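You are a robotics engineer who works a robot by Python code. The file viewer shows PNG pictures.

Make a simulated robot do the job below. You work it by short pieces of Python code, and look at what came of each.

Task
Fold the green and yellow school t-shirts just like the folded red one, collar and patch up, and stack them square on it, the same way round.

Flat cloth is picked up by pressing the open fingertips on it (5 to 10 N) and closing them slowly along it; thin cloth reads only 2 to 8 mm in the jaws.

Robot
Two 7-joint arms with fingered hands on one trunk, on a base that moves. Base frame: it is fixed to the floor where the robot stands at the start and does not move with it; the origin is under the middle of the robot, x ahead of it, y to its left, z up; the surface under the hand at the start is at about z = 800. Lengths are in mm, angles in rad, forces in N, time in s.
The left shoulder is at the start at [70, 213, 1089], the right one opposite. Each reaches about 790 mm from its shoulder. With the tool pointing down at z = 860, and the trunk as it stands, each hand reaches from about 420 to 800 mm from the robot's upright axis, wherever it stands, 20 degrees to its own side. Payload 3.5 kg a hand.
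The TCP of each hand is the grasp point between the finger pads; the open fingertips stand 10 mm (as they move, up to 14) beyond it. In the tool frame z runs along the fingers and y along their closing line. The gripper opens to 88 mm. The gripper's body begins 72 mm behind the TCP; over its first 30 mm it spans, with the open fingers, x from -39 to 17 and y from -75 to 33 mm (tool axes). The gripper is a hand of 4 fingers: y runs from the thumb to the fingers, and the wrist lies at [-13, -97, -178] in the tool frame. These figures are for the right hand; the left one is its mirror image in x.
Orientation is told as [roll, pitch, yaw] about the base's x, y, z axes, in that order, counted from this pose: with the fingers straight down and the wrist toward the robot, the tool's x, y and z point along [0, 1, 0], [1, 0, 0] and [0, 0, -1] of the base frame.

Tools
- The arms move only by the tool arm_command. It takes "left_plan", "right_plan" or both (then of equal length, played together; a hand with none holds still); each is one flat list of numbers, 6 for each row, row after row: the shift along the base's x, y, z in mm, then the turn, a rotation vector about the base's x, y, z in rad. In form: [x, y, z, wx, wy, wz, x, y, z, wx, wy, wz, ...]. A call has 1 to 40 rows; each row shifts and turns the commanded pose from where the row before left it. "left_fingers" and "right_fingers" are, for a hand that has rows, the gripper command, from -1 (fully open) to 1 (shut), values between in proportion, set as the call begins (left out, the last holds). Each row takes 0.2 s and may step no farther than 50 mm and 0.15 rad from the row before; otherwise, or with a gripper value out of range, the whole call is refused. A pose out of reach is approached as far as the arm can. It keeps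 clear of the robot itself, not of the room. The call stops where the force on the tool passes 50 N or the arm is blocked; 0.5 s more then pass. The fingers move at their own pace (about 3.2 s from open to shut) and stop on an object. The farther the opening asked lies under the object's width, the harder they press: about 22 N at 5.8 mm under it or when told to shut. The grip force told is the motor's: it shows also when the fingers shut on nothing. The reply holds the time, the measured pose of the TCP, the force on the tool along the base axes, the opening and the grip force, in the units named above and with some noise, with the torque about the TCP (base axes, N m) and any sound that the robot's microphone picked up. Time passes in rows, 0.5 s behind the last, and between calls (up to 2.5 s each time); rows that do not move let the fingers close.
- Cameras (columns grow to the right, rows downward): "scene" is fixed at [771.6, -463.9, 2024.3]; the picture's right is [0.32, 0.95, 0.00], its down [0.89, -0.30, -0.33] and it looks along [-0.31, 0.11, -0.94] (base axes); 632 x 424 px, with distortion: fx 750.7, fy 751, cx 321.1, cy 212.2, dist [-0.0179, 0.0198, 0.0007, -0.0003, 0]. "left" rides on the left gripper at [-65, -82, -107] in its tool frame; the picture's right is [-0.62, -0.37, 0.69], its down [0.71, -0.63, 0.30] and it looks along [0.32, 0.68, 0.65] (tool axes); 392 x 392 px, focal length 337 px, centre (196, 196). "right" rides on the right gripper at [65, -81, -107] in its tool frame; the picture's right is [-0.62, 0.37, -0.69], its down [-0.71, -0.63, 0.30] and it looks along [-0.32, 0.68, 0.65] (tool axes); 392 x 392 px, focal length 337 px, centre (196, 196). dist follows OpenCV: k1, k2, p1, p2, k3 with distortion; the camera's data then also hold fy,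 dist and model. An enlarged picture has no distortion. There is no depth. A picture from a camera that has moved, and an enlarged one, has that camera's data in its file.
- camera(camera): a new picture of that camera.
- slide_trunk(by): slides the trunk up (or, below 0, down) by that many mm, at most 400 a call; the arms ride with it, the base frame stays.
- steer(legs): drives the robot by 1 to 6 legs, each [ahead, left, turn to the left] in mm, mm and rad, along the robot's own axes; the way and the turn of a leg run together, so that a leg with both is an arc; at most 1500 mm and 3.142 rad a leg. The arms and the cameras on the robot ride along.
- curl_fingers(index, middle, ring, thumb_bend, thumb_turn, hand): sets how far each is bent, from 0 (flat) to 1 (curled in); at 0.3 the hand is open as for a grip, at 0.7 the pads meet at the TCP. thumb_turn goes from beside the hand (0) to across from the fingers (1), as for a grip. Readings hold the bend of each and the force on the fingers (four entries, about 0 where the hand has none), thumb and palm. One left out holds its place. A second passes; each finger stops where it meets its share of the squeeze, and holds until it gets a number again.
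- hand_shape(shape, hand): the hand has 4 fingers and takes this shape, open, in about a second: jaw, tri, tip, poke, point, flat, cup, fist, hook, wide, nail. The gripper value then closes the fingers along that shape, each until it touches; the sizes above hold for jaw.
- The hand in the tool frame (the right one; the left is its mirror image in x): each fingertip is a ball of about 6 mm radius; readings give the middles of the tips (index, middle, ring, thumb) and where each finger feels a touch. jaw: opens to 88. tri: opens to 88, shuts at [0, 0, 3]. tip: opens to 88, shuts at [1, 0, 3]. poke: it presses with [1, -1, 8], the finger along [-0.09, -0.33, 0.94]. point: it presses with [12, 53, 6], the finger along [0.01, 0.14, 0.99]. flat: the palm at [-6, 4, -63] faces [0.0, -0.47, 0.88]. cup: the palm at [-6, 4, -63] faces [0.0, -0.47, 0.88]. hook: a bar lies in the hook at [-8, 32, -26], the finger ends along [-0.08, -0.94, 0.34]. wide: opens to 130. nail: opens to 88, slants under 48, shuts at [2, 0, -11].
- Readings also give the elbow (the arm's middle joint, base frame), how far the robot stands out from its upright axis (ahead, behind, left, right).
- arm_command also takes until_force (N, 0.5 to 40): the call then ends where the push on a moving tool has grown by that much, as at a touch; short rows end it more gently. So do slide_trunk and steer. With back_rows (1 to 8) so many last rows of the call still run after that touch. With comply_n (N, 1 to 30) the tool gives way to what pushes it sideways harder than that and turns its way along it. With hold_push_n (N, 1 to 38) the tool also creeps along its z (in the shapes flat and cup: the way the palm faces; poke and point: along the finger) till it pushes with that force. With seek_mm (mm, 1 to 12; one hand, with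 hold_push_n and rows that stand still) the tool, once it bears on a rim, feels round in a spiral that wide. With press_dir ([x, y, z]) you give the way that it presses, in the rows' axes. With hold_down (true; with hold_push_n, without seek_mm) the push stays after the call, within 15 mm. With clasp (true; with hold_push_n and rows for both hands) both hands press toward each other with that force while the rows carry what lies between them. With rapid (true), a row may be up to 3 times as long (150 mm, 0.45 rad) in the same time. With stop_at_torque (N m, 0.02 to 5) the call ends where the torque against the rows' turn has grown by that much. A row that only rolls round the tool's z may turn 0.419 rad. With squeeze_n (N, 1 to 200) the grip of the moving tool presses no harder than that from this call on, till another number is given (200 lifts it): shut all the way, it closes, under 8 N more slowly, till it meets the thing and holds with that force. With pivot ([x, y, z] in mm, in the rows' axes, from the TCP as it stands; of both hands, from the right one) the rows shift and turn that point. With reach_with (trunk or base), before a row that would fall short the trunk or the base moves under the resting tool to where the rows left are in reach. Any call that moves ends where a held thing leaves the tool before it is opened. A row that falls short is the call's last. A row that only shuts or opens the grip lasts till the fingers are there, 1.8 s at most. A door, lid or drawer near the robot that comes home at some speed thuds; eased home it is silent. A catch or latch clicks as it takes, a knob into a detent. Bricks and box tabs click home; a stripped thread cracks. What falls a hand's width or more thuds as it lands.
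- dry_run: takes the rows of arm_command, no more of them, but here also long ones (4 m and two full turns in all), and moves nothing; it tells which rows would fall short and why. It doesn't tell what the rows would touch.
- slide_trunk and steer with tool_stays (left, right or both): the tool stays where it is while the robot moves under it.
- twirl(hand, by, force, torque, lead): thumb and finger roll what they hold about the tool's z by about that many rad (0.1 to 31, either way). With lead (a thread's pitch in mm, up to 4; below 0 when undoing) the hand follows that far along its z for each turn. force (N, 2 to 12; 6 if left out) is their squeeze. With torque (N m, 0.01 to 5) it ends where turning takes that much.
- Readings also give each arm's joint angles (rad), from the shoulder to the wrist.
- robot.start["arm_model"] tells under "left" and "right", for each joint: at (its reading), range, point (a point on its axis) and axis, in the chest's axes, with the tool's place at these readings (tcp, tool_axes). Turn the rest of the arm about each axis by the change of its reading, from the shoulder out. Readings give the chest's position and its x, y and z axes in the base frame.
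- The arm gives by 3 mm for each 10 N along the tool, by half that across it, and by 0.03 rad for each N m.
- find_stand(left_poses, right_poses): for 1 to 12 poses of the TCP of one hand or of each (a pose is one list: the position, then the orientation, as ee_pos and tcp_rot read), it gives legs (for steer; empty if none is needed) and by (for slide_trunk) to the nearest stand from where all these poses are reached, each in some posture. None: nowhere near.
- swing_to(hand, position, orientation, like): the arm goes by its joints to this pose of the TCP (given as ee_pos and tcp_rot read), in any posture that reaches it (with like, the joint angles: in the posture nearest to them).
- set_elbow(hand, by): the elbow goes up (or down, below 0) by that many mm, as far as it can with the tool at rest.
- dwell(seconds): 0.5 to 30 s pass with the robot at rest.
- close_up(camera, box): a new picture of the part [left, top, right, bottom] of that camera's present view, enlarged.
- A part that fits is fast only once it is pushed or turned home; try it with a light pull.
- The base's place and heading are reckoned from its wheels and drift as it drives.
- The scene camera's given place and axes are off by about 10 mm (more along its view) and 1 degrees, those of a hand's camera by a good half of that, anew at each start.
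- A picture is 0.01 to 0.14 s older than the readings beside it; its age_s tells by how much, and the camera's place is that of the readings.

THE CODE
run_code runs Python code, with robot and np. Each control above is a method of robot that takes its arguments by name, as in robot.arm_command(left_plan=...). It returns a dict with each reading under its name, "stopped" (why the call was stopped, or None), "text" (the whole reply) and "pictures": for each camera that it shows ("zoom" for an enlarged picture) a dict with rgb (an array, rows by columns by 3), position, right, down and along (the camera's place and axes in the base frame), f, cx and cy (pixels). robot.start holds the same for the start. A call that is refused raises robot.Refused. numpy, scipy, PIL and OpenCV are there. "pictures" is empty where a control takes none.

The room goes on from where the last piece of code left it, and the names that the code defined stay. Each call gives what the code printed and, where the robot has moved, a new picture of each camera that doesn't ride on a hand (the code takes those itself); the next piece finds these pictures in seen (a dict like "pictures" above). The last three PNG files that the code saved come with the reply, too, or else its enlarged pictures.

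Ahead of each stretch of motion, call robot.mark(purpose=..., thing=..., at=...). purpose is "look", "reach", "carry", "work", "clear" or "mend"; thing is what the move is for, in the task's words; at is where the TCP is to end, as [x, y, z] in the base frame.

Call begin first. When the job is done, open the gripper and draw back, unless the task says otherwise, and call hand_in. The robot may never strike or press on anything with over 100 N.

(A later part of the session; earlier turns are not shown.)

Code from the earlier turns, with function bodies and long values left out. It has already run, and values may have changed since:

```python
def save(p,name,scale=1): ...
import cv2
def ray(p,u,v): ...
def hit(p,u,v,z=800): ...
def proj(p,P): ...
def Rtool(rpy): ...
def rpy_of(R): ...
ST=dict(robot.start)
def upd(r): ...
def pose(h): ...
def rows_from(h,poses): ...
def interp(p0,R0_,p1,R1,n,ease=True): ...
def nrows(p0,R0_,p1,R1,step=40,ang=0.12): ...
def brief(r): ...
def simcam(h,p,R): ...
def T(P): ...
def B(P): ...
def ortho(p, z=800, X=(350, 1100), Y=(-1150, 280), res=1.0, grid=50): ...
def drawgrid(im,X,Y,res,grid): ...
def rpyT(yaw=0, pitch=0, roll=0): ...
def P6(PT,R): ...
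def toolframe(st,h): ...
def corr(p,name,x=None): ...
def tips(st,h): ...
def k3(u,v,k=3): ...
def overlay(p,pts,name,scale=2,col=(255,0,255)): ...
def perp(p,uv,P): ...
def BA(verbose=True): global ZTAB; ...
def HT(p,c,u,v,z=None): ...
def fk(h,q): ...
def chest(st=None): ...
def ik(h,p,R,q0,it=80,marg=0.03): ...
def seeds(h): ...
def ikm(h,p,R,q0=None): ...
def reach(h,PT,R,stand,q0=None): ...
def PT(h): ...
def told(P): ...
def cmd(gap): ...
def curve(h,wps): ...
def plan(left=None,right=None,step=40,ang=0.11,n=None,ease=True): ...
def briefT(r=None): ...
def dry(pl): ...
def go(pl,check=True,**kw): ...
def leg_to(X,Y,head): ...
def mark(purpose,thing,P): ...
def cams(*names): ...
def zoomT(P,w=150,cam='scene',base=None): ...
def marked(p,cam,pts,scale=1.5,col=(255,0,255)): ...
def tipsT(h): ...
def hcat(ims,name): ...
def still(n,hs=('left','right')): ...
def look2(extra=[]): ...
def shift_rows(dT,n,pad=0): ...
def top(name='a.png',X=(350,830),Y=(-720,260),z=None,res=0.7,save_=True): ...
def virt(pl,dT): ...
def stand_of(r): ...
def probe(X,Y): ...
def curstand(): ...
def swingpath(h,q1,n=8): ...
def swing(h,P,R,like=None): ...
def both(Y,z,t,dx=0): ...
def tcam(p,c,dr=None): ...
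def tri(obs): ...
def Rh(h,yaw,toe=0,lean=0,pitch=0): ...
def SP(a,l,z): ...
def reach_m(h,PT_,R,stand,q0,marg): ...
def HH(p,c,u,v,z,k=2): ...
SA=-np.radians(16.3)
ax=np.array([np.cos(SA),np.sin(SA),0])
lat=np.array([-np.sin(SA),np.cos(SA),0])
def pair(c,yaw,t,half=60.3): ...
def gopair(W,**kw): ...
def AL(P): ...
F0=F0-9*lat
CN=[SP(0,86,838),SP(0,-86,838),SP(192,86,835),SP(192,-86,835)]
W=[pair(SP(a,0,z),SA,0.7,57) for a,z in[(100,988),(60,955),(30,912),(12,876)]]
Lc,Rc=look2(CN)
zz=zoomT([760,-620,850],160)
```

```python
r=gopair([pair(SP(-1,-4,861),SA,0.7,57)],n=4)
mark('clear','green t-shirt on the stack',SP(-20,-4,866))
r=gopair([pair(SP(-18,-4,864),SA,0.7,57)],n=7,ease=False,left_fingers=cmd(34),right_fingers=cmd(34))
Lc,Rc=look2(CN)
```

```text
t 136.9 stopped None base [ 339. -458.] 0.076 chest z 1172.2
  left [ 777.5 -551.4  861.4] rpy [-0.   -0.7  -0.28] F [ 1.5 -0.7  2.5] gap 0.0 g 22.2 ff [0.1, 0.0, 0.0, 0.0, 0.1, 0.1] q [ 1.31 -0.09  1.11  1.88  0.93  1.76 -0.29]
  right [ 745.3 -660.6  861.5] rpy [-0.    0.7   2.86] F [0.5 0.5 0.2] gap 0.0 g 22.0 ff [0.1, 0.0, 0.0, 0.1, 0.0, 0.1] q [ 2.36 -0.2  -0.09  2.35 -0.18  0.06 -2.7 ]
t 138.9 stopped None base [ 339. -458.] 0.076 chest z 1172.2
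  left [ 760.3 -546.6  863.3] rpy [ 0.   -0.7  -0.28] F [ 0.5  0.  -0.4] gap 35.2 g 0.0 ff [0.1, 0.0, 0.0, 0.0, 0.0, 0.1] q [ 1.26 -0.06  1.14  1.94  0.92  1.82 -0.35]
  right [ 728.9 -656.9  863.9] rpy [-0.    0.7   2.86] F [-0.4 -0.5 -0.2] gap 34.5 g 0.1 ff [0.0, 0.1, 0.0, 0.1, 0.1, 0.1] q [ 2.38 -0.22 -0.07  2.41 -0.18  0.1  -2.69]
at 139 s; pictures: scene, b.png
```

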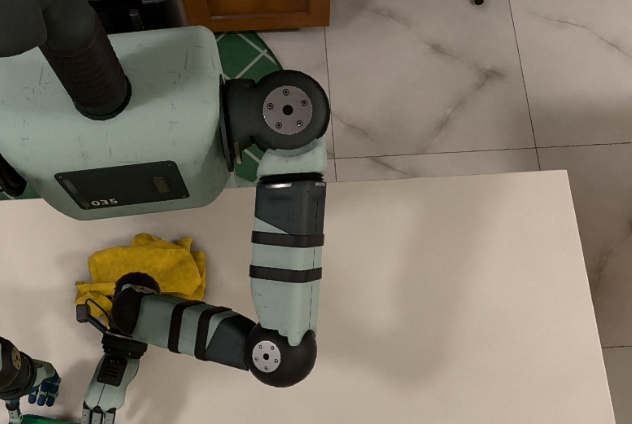

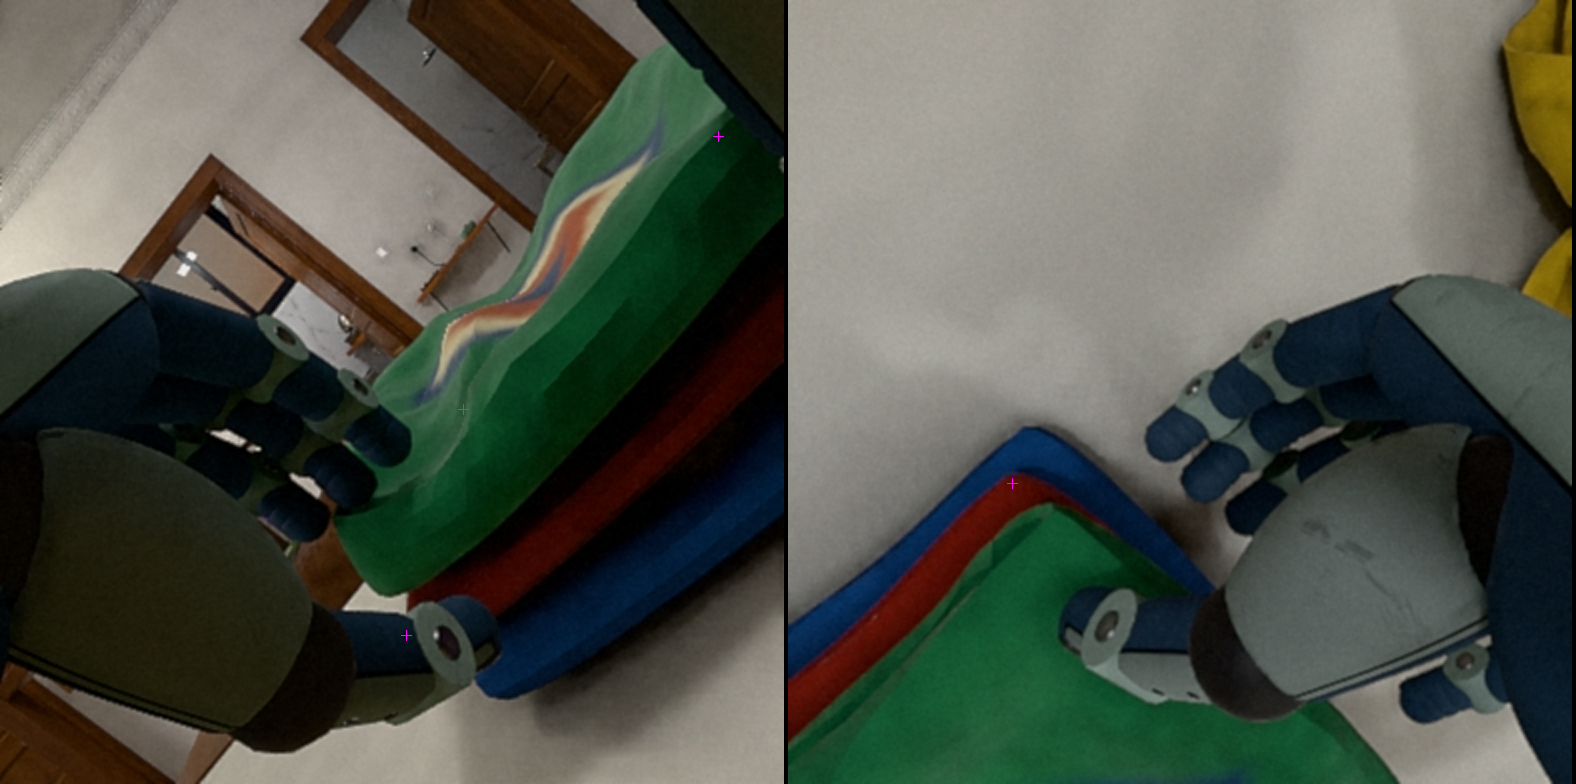

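```python
Lw=[(SP(-40,53,885),rpyT(SA,-0.62)),(SP(-40,100,1010),rpyT(SA,0.0))]
Rw=[(SP(-35,-61,890),rpyT(SA+np.pi,0.66)),(SP(0,-100,1010),rpyT(SA+np.pi*0.8,0.5))]
mark('clear','green t-shirt on the stack',Lw[-1][0])
r=go(plan(left=Lw,right=Rw,step=30))
Lc,Rc=look2(CN)
```

```text
left hand would fall short: row 8 (row 8: joint 6 at its end (1 is at the shoulder); short by 15.0 mm and 0.07 rad; another posture of the arm reaches the last pose; with reach_with the robot looks for a place from which the rows are in reach)
left fingertips at the last pose, as now bent (base frame): [[606.0, -692.0, 1007.0], [614.0, -680.0, 1007.0], [621.0, -668.0, 1010.0], [569.0, -663.0, 1008.0]]
right fingertips at the last pose, as now bent (base frame): [[506.0, -851.0, 996.0], [519.0, -846.0, 996.0], [533.0, -839.0, 999.0], [526.0, -888.0, 1019.0]]
Traceback (most recent call last):
  File "code55", line 5, in <module>
    r=go(plan(left=Lw,right=Rw,step=30))
  File "code13", line 40, in go
    if check and not dry(pl): raise RuntimeError('not in reach')
                              ^^^^^^^^^^^^^^^^^^^^^^^^^^^^^^^^^^
RuntimeError: not in reach
at 139 s; pictures: scene
```

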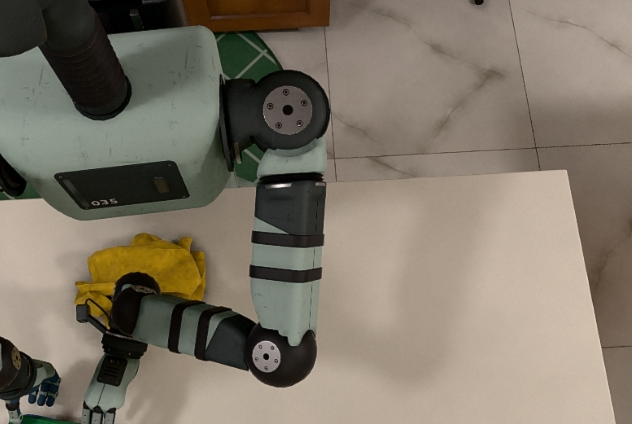

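```python
Lw=[(SP(-22,55,900),rpyT(SA,-0.45)),(SP(0,100,1020),rpyT(SA,0.15))]
Rw=[(SP(-22,-61,900),rpyT(SA+np.pi,0.66)),(SP(20,-110,1020),rpyT(SA+np.pi*0.8,0.5))]
mark('clear','green t-shirt on the stack',Lw[-1][0])
r=go(plan(left=Lw,right=Rw,step=30))
Lc,Rc=look2(CN)
```

```text
left hand would fall short: row 9, 10 (row 9: joint 6 at its end (1 is at the shoulder); short by 10.0 mm and 0.035 rad; another posture of the arm reaches the last pose; with reach_with the robot looks for a place from which the rows are in reach)
left fingertips at the last pose, as now bent (base frame): [[640.0, -713.0, 1014.0], [647.0, -701.0, 1014.0], [655.0, -689.0, 1017.0], [603.0, -684.0, 1022.0]]
right fingertips at the last pose, as now bent (base frame): [[518.0, -870.0, 1006.0], [531.0, -865.0, 1006.0], [544.0, -858.0, 1009.0], [538.0, -907.0, 1029.0]]
Traceback (most recent call last):
  File "code56", line 5, in <module>
    r=go(plan(left=Lw,right=Rw,step=30))
  File "code13", line 40, in go
    if check and not dry(pl): raise RuntimeError('not in reach')
                              ^^^^^^^^^^^^^^^^^^^^^^^^^^^^^^^^^^
RuntimeError: not in reach
at 139 s; pictures: scene
```

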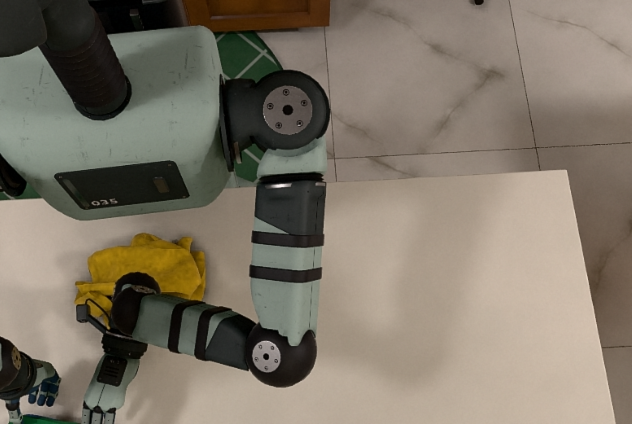

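```python
def dryq(pl):
    d=robot.dry_run(**pl);return 'fall short' not in d['text'],d['text'].split('\n')[0][:150]
Rw=[(SP(-22,-61,900),rpyT(SA+np.pi,0.66)),(SP(20,-110,1020),rpyT(SA+np.pi*0.8,0.5))]
opts=[[(SP(-15,55,905),rpyT(SA,-0.55)),(SP(30,60,1020),rpyT(SA,0.1))],
      [(SP(-15,55,905),rpyT(SA,-0.6)),(SP(40,70,1020),rpyT(SA,-0.2))],
      [(SP(-15,55,905),rpyT(SA,-0.55)),(SP(0,60,1020),rpyT(SA-0.4,0.0))]]
for Lw in opts:
    pl=plan(left=Lw,right=Rw,step=30);ok,t=dryq(pl);print(ok,t)
    if ok: break
if ok:
    mark('clear','green t-shirt on the stack',Lw[-1][0]);r=go(pl,check=False);Lc,Rc=look2(CN);print(T(ST['left_elbow']))
```

```text
False left hand would fall short: row 9 (row 9: the arm would meet the robot's body; short by 5.0 mm and 0.035 rad; the last pose is in reach with the trunk
True every row is in reach
t 143.2 stopped None base [ 339. -458.] 0.076 chest z 1172.2
  left [ 822.  -547.3 1020.2] rpy [ 0.   -0.2  -0.29] F [ 0.1 -0.3 -0.2] gap 35.2 g 0.1 ff [0.0, 0.1, 0.1, 0.1, 0.1, 0.0] q [ 0.78 -0.14  2.21  1.97 -0.1   1.83 -2.55]
  right [ 752.  -714.1 1019.1] rpy [0.   0.5  2.22] F [-0.4 -0.   0.4] gap 34.5 g 0.0 ff [0.0, 0.1, 0.0, 0.1, 0.0, 0.0] q [ 2.86  0.01 -0.26  2.22 -0.22 -0.72 -2.27]
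[ 611.52268802 -290.03351881  976.        ]
at 143 s; pictures: scene, b.png
```

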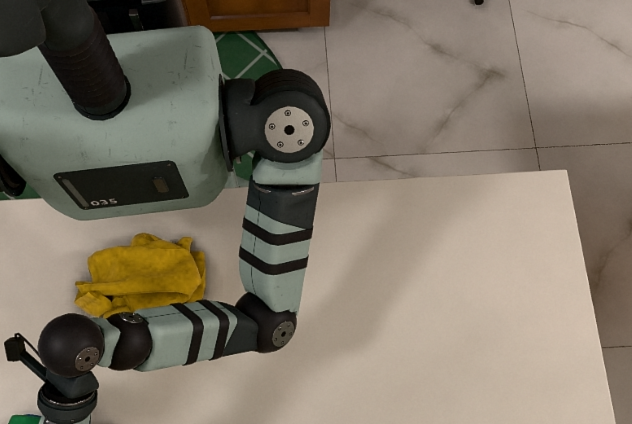

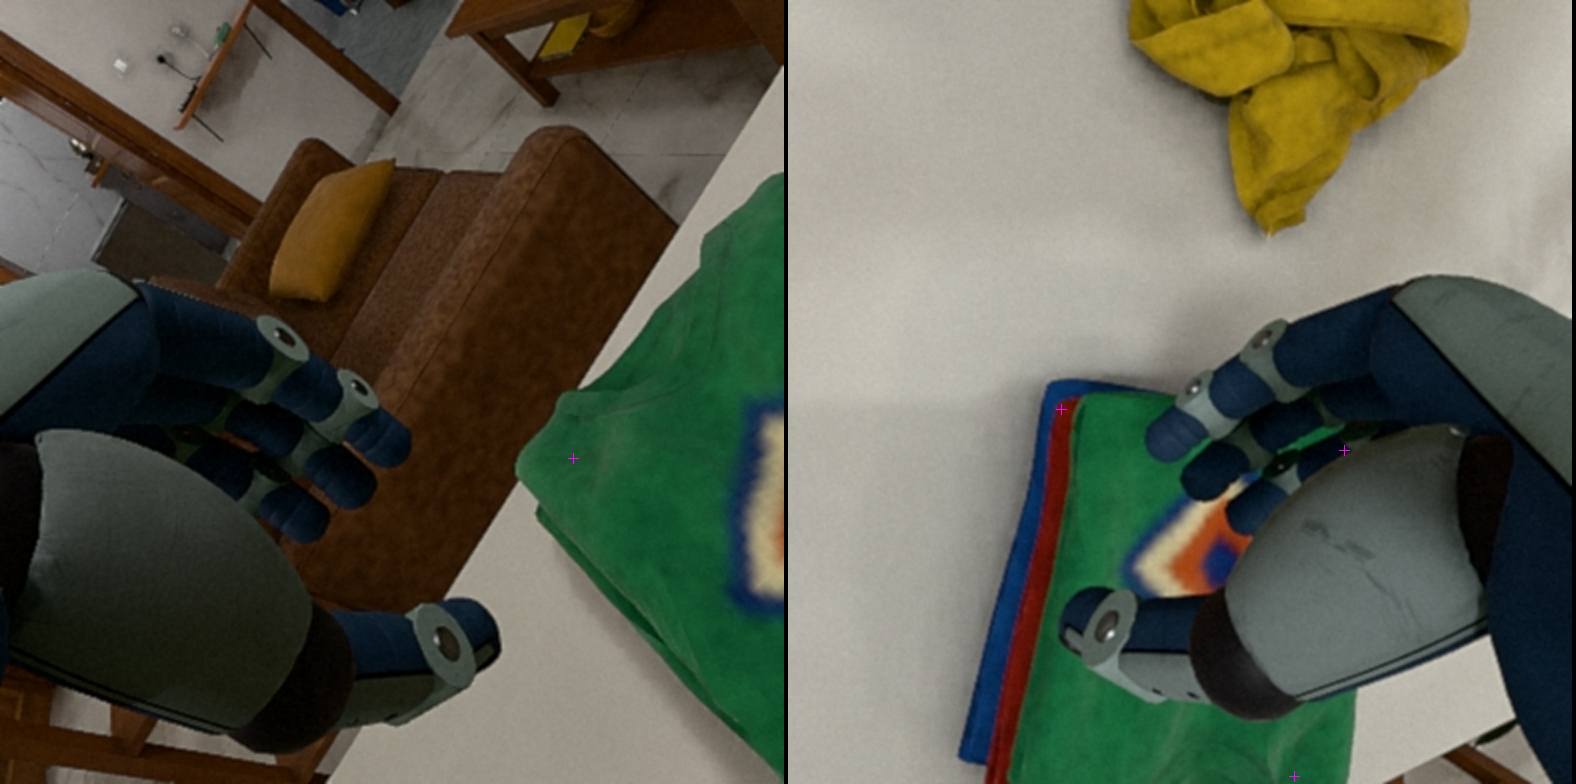

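```python
for z in(850,862):
    print(z,'L',[AL(HH(Lc,'left',*uv,z)) for uv in[(517,470),(560,393),(702,240),(778,175),(537,515),(780,775)]])
    print(z,'R',[AL(HH(Rc,'right',u-788,v,z)) for u,v in[(1082,398),(1008,778),(1352,740),(1122,568),(1222,560)]])
print('red',[AL(HH(Rc,'right',u-788,v,836)) for u,v in[(1058,402),(985,778)]])
Yr=robot.close_up(camera='right',box=[160,0,350,190])['pictures']['zoom'];save(Yr,'a.png',2.5)
```

```text
850 L [array([200. , 111.1, 850. ]), array([218.5,  66.3, 850. ]), array([222.8, -38.4, 850. ]), array([216.6, -80.7, 850. ]), array([167.3, 113.8, 850. ]), array([ 20.2,  84.2, 850. ])]
850 R [array([ -6.5, -80.4, 850. ]), array([168.8, -86.9, 850. ]), array([165.6, 112.1, 850. ]), array([ 71.7, -47.3, 850. ]), array([ 65.4,   7.5, 850. ])]
862 L [array([187.9, 106.1, 862. ]), array([205.5,  63.4, 862. ]), array([209.6, -36.4, 862. ]), array([203.7, -76.8, 862. ]), array([156.7, 108.6, 862. ]), array([ 16.5,  80.4, 862. ])]
862 R [array([ -6.5, -84.2, 862. ]), array([161.9, -90.4, 862. ]), array([158.8, 100.7, 862. ]), array([ 68.7, -52.4, 862. ]), array([6.26e+01, 3.00e-01, 8.62e+02])]
red [array([ -2.9, -87.6, 836. ]), array([175.8, -93.8, 836. ])]
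at 143 s; pictures: a.png
```

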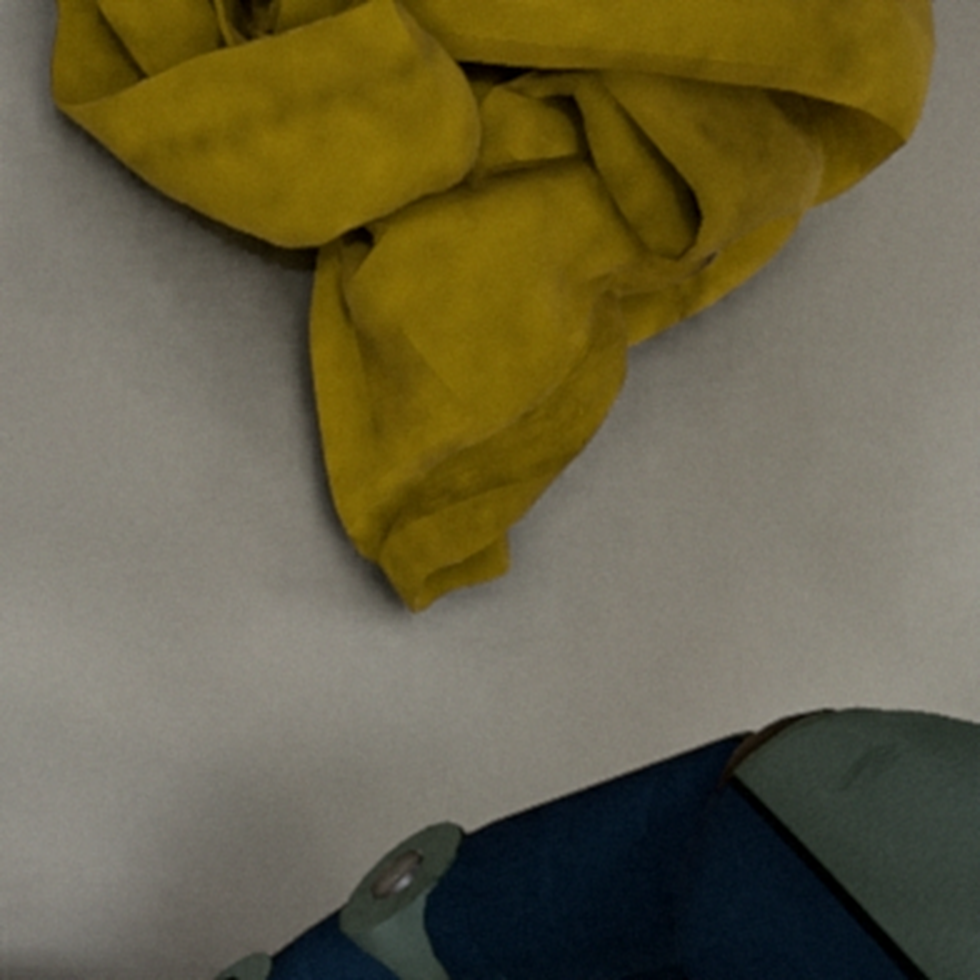

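```python
def stackview(p,c,z,res=0.5):
    A=np.arange(270,-50,-res);Lt=np.arange(150,-150,-res)
    G=F0+A[:,None,None]*ax+Lt[None,:,None]*lat+[0,0,z]
    uv=np.nan_to_num(proj(tcam(p,c),B(G)),nan=-1).astype(np.float32)
    im=cv2.remap(p['rgb'],uv[...,0],uv[...,1],cv2.INTER_CUBIC)
    f=lambda a,l:(int((150-l)/res),int((270-a)/res))
    cv2.polylines(im,[np.array([f(a,l) for a,l in RED])],True,(255,255,255),1)
    return im
RED=[(-2,-88),(-5,-4),(-2,81),(195,84),(213,47),(197,-5),(213,-56),(191,-93)]
hcat([stackview(Lc,'left',855),stackview(Rc,'right',855)],'a.png')
za=robot.close_up(camera='left',box=[232,160,392,320])['pictures']['zoom'];save(za,'b.png',2)
```

```text
at 143 s; pictures: a.png, b.png
```

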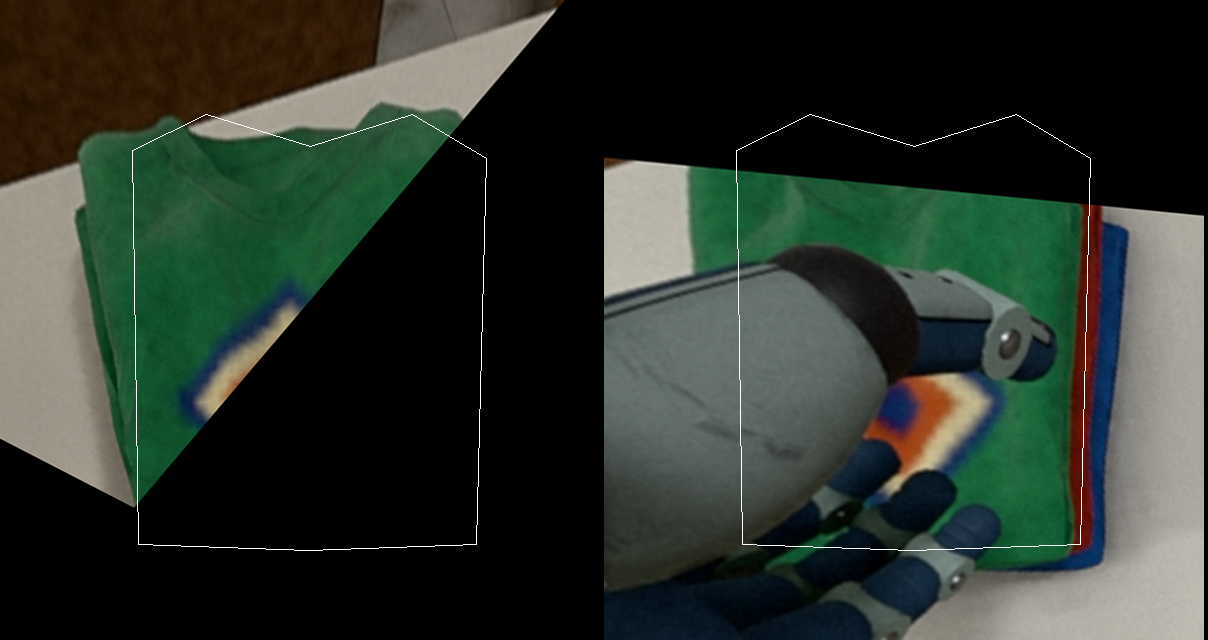

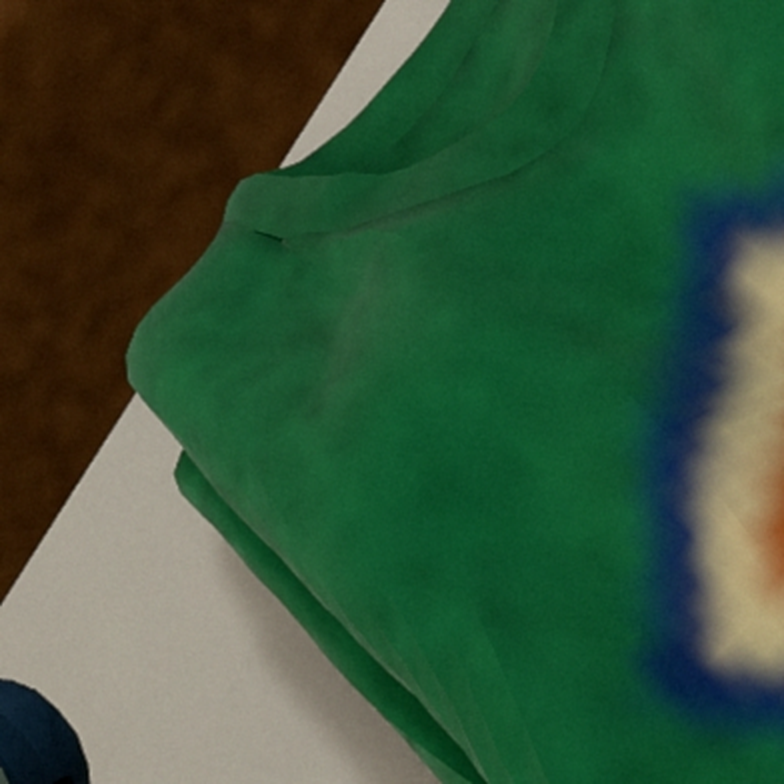

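```python
Pq=SP(150,140,930)
q1,e,_=reach('left',Pq,rpyT(SA),curstand(),np.array([1.9,-0.1,1,1.3,0.6,0.3,-0.3]));print(q1.round(2),e);swingpath('left',q1,6)
```

```text
[ 1.88 -0.2   0.92  1.1   0.71 -0.02 -0.48] 0.020988117819832692
0.0 [ 820. -546. 1022.] elbow [ 634. -289.  972.] z [ 0.17 -0.11 -0.98]
0.17 [ 834. -630. 1040.] elbow [ 663. -293. 1010.] z [ 0.35 -0.29 -0.89]
0.33 [ 828. -697. 1023.] elbow [ 685. -296. 1051.] z [ 0.36 -0.43 -0.83]
0.5 [ 827. -723.  973.] elbow [ 700. -298. 1095.] z [ 0.26 -0.45 -0.85]
0.67 [ 852. -695.  916.] elbow [ 708. -300. 1141.] z [ 0.15 -0.33 -0.93]
0.83 [ 905. -619.  889.] elbow [ 709. -300. 1187.] z [ 0.06 -0.13 -0.99]
1.0 [ 967. -515.  915.] elbow [ 702. -300. 1234.] z [-0.02  0.01 -1.  ]
at 143 s; pictures: none, as the robot has not moved
```

```python
mark('work','green t-shirt, square it on the red one',SP(150,98,853))
r=upd(robot.set_elbow(hand='left',by=280));briefT(r);print(T(ST['left_elbow']))
pl=plan(left=[(SP(110,135,950),rpyT(SA,-0.1)),(SP(148,140,880),rpyT(SA)),(SP(150,132,853),rpyT(SA))],step=25)
ok,t=dryq(pl);print(ok,t)
if ok:
    r=go(pl,check=False);Lc,Rc=look2(CN)
```

```text
t 144.3 stopped None base [ 339. -458.] 0.076 chest z 1171.6
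  left [ 821.5 -547.6 1020.4] rpy [ 0.   -0.2  -0.29] F [ 0.1 -0.3 -0.3] gap 35.2 g 0.1 ff [0.0, 0.0, 0.0, 0.0, 0.1, 0.0] q [ 0.97 -0.07  1.95  1.94 -0.71  1.87 -2.84]
  right [ 752.1 -714.1 1018.9] rpy [0.   0.5  2.22] F [-0.2  0.   0.1] gap 34.5 g 0.0 ff [0.1, 0.0, 0.1, 0.1, 0.0, 0.1] q [ 2.86  0.01 -0.26  2.22 -0.22 -0.72 -2.27]
[ 642.50164736 -271.20922392 1012.9       ]
False left hand would fall short: row 8 (row 8: joint 3, 7 at its end (1 is at the shoulder); short by 25.0 mm and 0.035 rad; another posture of the arm rea
at 144 s; pictures: scene
```

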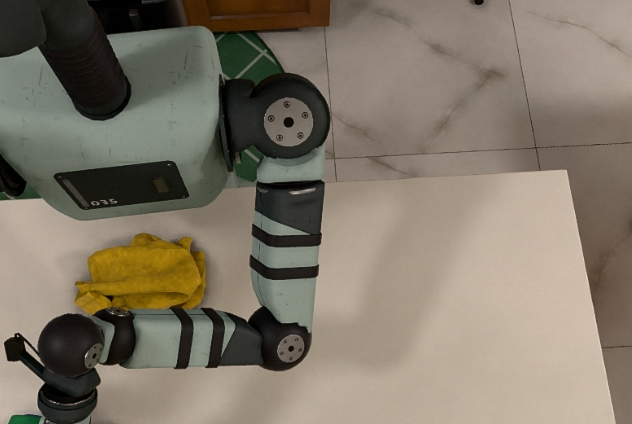

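```python
for Pq,Rq in[(SP(110,190,990),rpyT(SA,-0.1)),(SP(120,170,990),rpyT(SA-0.6,-0.1)),(SP(100,200,990),rpyT(SA,-0.4))]:
    q1,e,_=reach('left',Pq,Rq,curstand(),np.array([1.6,-0.1,1.3,1.4,0.5,0.5,-0.7]));print(Pq.round(),q1.round(2),e);swingpath('left',q1,6)
```

```text
[ 922. -451.  990.] [ 1.84  0.19  1.34  1.49  0.97  0.33 -0.65] 0.005307197676568857
0.0 [ 820. -546. 1022.] elbow [ 667. -269. 1009.] z [ 0.17 -0.1  -0.98]
0.17 [ 868. -571. 1059.] elbow [ 687. -256. 1042.] z [ 0.46 -0.2  -0.87]
0.33 [ 894. -605. 1077.] elbow [ 702. -243. 1079.] z [ 0.58 -0.33 -0.75]
0.5 [ 907. -625. 1064.] elbow [ 711. -230. 1117.] z [ 0.55 -0.41 -0.73]
0.67 [ 921. -610. 1026.] elbow [ 715. -217. 1157.] z [ 0.43 -0.38 -0.82]
0.83 [ 937. -550.  989.] elbow [ 713. -204. 1197.] z [ 0.26 -0.23 -0.94]
1.0 [ 945. -456.  976.] elbow [ 705. -192. 1236.] z [ 0.06 -0.05 -1.  ]
[ 926. -473.  990.] [ 1.87  0.22  1.17  1.35  0.57 -0.16 -1.21] 0.044489854754241616
0.0 [ 820. -546. 1022.] elbow [ 667. -269. 1009.] z [ 0.17 -0.1  -0.98]
0.17 [ 877. -576. 1061.] elbow [ 687. -255. 1043.] z [ 0.5  -0.21 -0.84]
0.33 [ 906. -615. 1082.] elbow [ 702. -241. 1080.] z [ 0.64 -0.37 -0.68]
0.5 [ 920. -641. 1068.] elbow [ 711. -226. 1120.] z [ 0.59 -0.48 -0.64]
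0.67 [ 932. -629. 1027.] elbow [ 714. -211. 1160.] z [ 0.45 -0.47 -0.75]
0.83 [ 944. -570.  987.] elbow [ 711. -197. 1201.] z [ 0.26 -0.31 -0.91]
1.0 [ 948. -478.  975.] elbow [ 702. -182. 1241.] z [ 0.02 -0.09 -1.  ]
[ 916. -439.  990.] [ 1.82  0.35  1.24  1.81  0.71  0.73 -0.67] 0.0029161149718305514
0.0 [ 820. -546. 1022.] elbow [ 667. -269. 1009.] z [ 0.17 -0.1  -0.98]
0.17 [ 856. -558. 1051.] elbow [ 686. -249. 1041.] z [ 0.42 -0.18 -0.89]
0.33 [ 878. -575. 1067.] elbow [ 700. -228. 1076.] z [ 0.56 -0.28 -0.78]
0.5 [ 892. -584. 1060.] elbow [ 708. -207. 1113.] z [ 0.58 -0.37 -0.72]
0.67 [ 906. -569. 1034.] elbow [ 710. -186. 1150.] z [ 0.52 -0.39 -0.76]
0.83 [ 923. -523. 1001.] elbow [ 706. -165. 1188.] z [ 0.42 -0.33 -0.84]
1.0 [ 938. -444.  976.] elbow [ 695. -145. 1224.] z [ 0.31 -0.2  -0.93]
at 144 s; pictures: none, as the robot has not moved
```

```python
swing('left',Pq,Rq,q1)
pl=plan(left=[(SP(140,155,900),rpyT(SA,-0.12)),(SP(150,135,853),rpyT(SA))],step=25)
ok,t=dryq(pl);print(ok,t)
if ok:
    r=go(pl,check=False);Lc,Rc=look2(CN);hcat([stackview(Lc,'left',852),stackview(Rc,'right',855)],'a.png')
```

```text
t 147.4 stopped None base [ 339. -458.] 0.076 chest z 1173.2
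  left [ 916.1 -439.   991. ] rpy [-0.   -0.4  -0.29] F [ 0.2 -0.4 -0.4] gap 35.2 g 0.1 ff [0.0, 0.0, 0.1, 0.1, 0.1, 0.0] q [ 1.9   0.36  1.22  1.94  0.78  0.78 -0.53]
  right [ 751.9 -713.1 1019.2] rpy [0.   0.5  2.22] F [-0.7  0.1  0.2] gap 34.5 g 0.1 ff [0.1, 0.0, 0.0, 0.0, 0.0, 0.0] q [ 2.86  0.01 -0.26  2.22 -0.22 -0.72 -2.27]
True every row is in reach
t 150.2 stopped None base [ 339. -458.] 0.076 chest z 1169.4
  left [ 944.2 -515.4  851.4] rpy [ 0.01  0.01 -0.28] F [ 0.2 -0.1 -0.2] gap 35.2 g 0.1 ff [0.1, 0.0, 0.0, 0.0, 0.0, 0.0] q [ 1.63 -0.09  1.17  1.16  0.83  0.32 -0.67]
  right [ 751.8 -713.6 1019. ] rpy [0.   0.5  2.22] F [-0.7 -0.2 -0.2] gap 34.5 g 0.1 ff [0.0, 0.0, 0.0, 0.1, 0.0, 0.1] q [ 2.87  0.01 -0.26  2.22 -0.22 -0.73 -2.27]
at 150 s; pictures: scene, b.png, a.png
```

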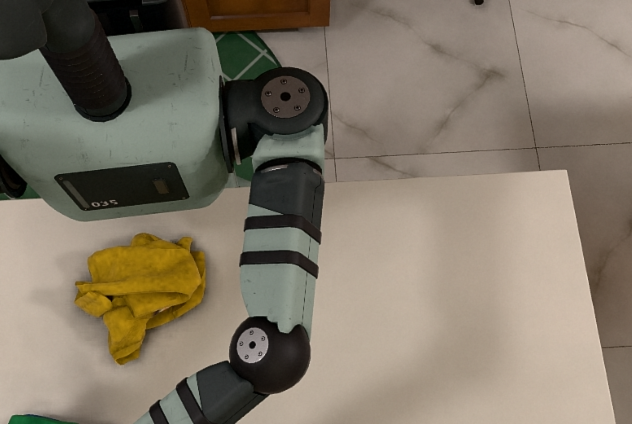

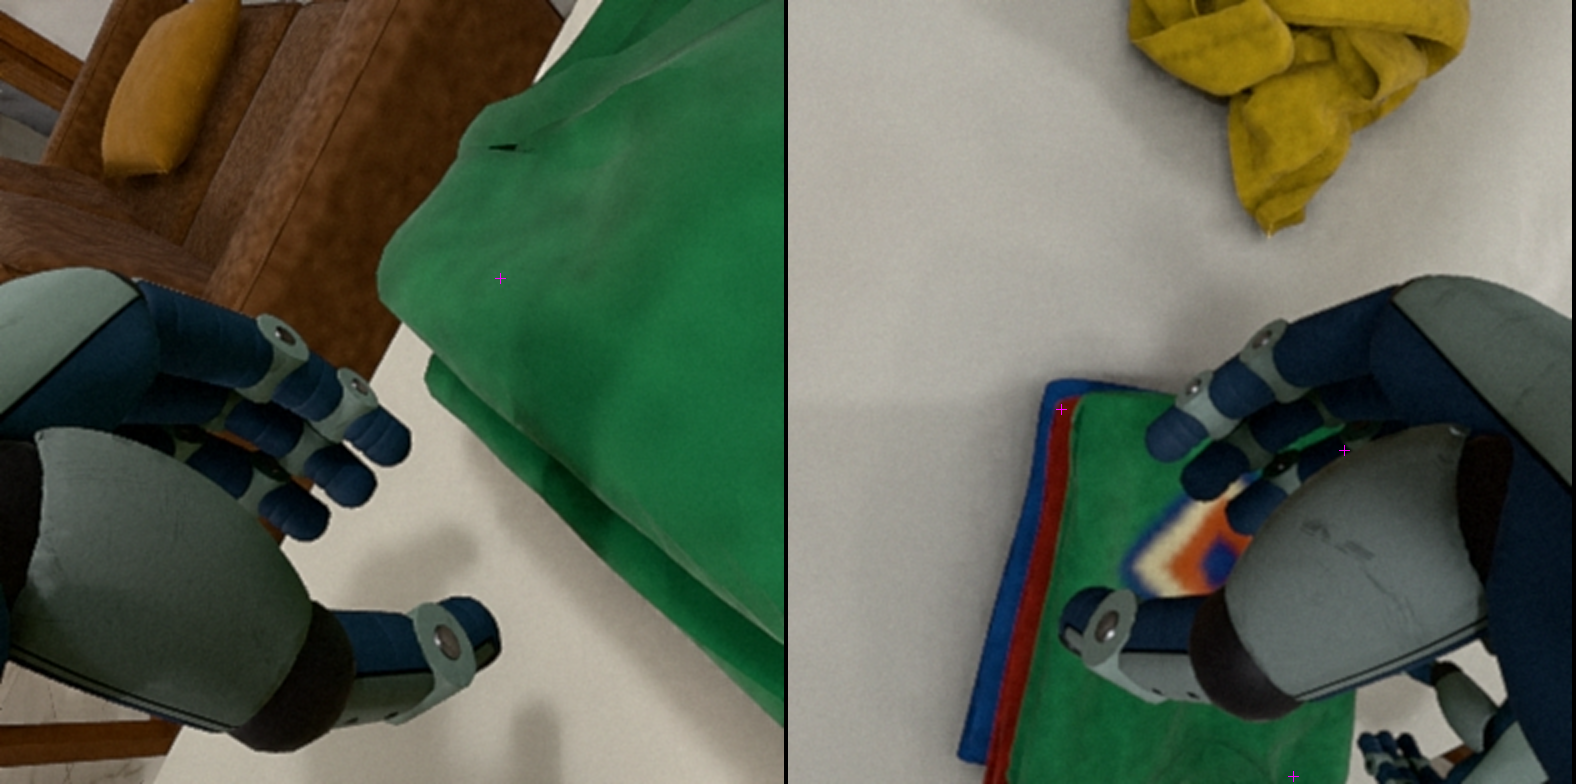

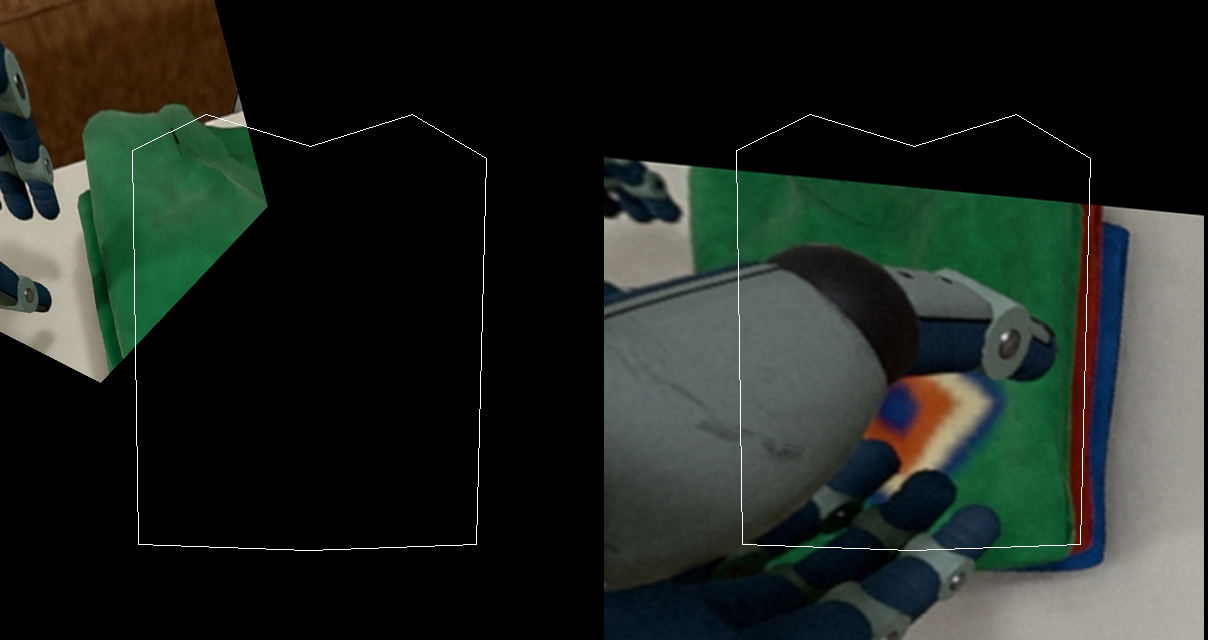

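```python
r=go(plan(left=[(SP(146,124,843),rpyT(SA)),(SP(146,99,844),rpyT(SA))],step=6),check=False)
Lc,Rc=look2(CN);hcat([stackview(Lc,'left',852),stackview(Rc,'right',855)],'a.png')
```

```text
t 152.4 stopped None base [ 339. -458.] 0.076 chest z 1169.4
  left [ 931.9 -548.1  844. ] rpy [-0.   -0.   -0.28] F [ 0.4  0.4 -0.3] gap 35.0 g 0.1 ff [0.3, 0.0, 0.1, 0.0, 0.0, 0.0] q [ 1.61 -0.18  1.17  1.11  0.84  0.35 -0.63]
  right [ 751.9 -713.6 1019. ] rpy [0.   0.5  2.22] F [-0.4 -0.   0. ] gap 34.5 g 0.1 ff [0.0, 0.0, 0.1, 0.1, 0.0, 0.1] q [ 2.87  0.01 -0.26  2.22 -0.22 -0.73 -2.27]
at 154 s; pictures: scene, b.png, a.png
```

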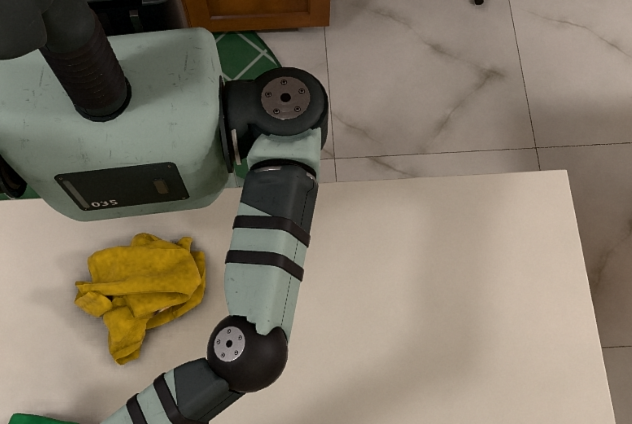

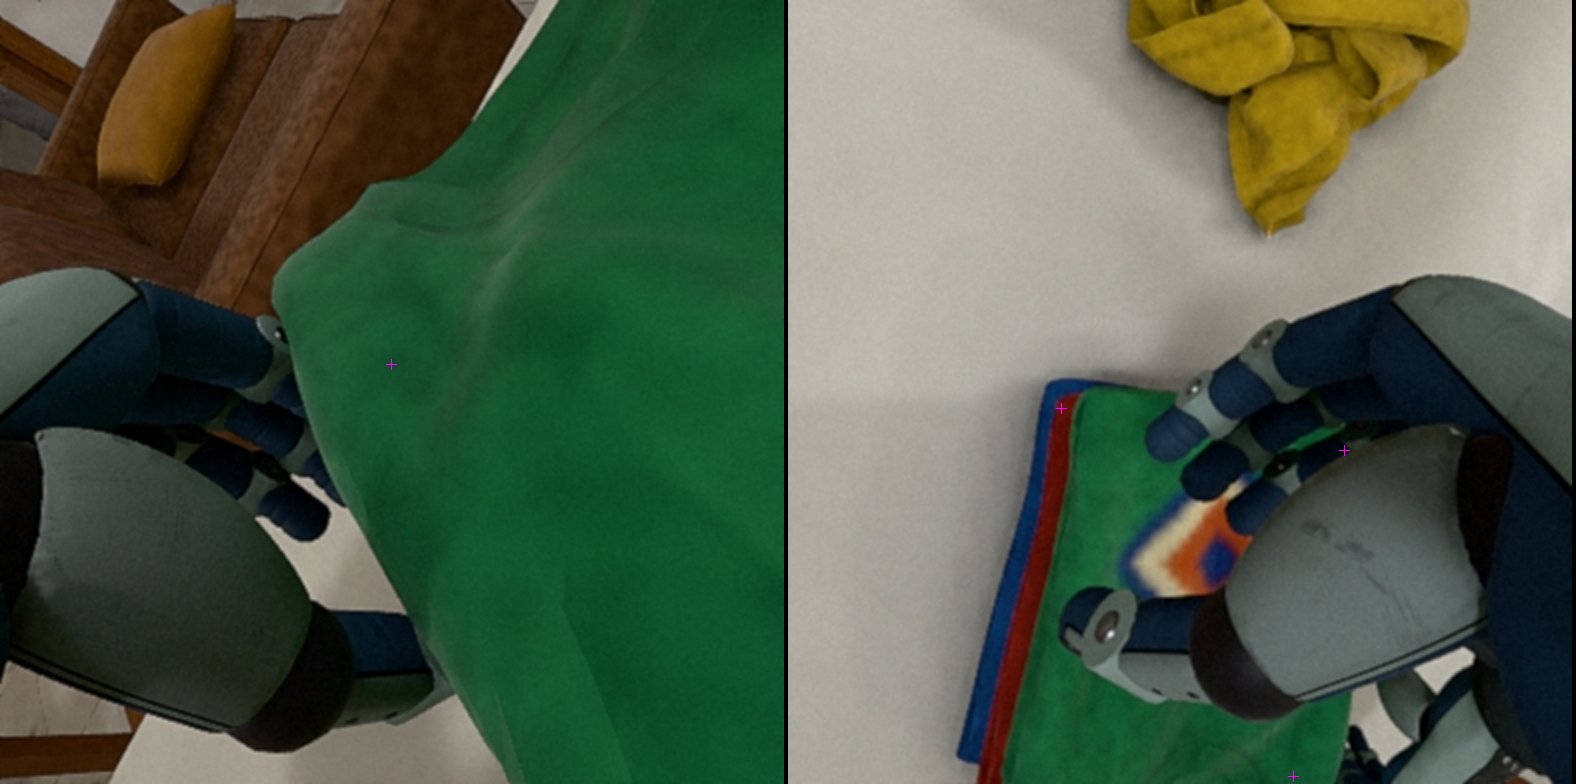

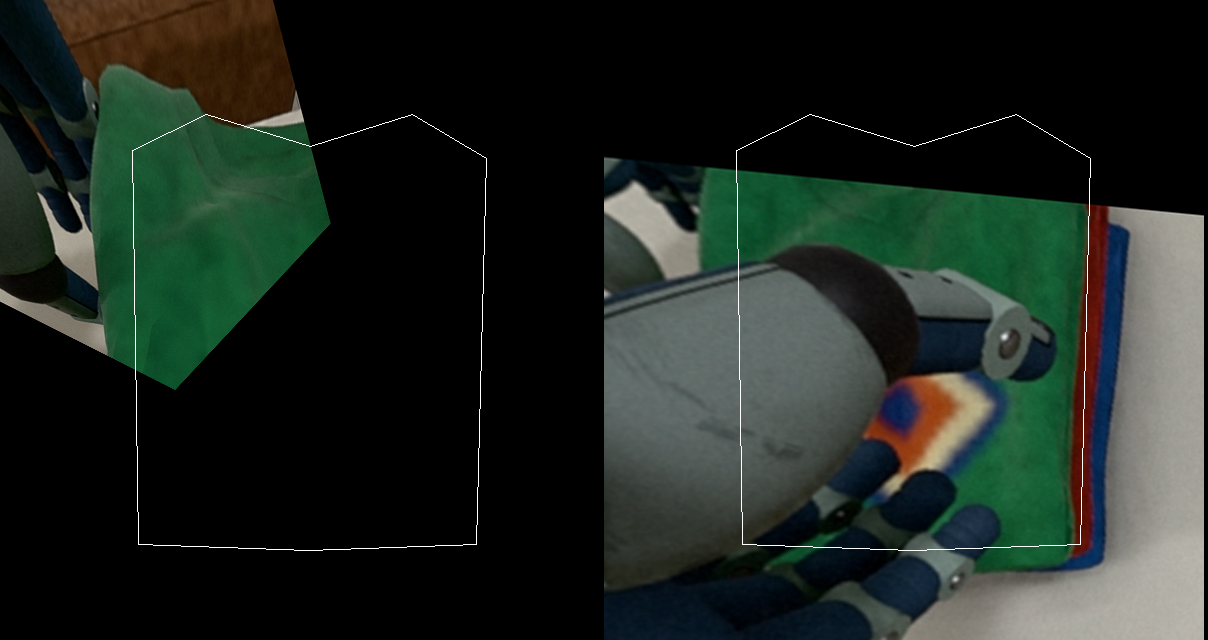

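```python
mark('clear','green t-shirt on the stack',[830,-400,1020])
Lw=[(SP(146,135,846),rpyT(SA)),(SP(130,175,910),rpyT(SA)),([830,-400,1020],rpyT(-0.45,0.1))]
Rw=[([752,-716,1022],rpyT(2.0,0.42)),([760,-730,1030],rpyT(1.4,0.2)),([780,-740,1040],rpyT(0.3,0.1))]
pl=plan(left=Lw,right=Rw,step=35,ang=0.125);ok,t=dryq(pl);print(ok,t)
if ok:
    r=go(pl,check=False);Lc,Rc=look2(CN);hcat([stackview(Lc,'left',855),stackview(Rc,'right',855)],'a.png')
```

```text
True every row is in reach
t 158.5 stopped None base [ 339. -458.] 0.076 chest z 1172.3
  left [ 830.1 -399.4 1020.1] rpy [ 0.    0.1  -0.45] F [-0.2  0.2 -0.2] gap 35.0 g 0.1 ff [0.0, 0.1, 0.0, 0.0, 0.1, 0.1] q [ 2.07  0.45  1.36  1.97  1.12  0.08 -0.53]
  right [ 776.3 -739.2 1029.8] rpy [0.   0.14 0.3 ] F [-0.2  0.4 -0.1] gap 34.5 g 0.1 ff [0.1, 0.1, 0.0, 0.0, 0.0, 0.1] q [ 3.01  0.22 -0.46  2.34 -0.22 -0.17 -0.66]
at 159 s; pictures: scene, b.png, a.png
```

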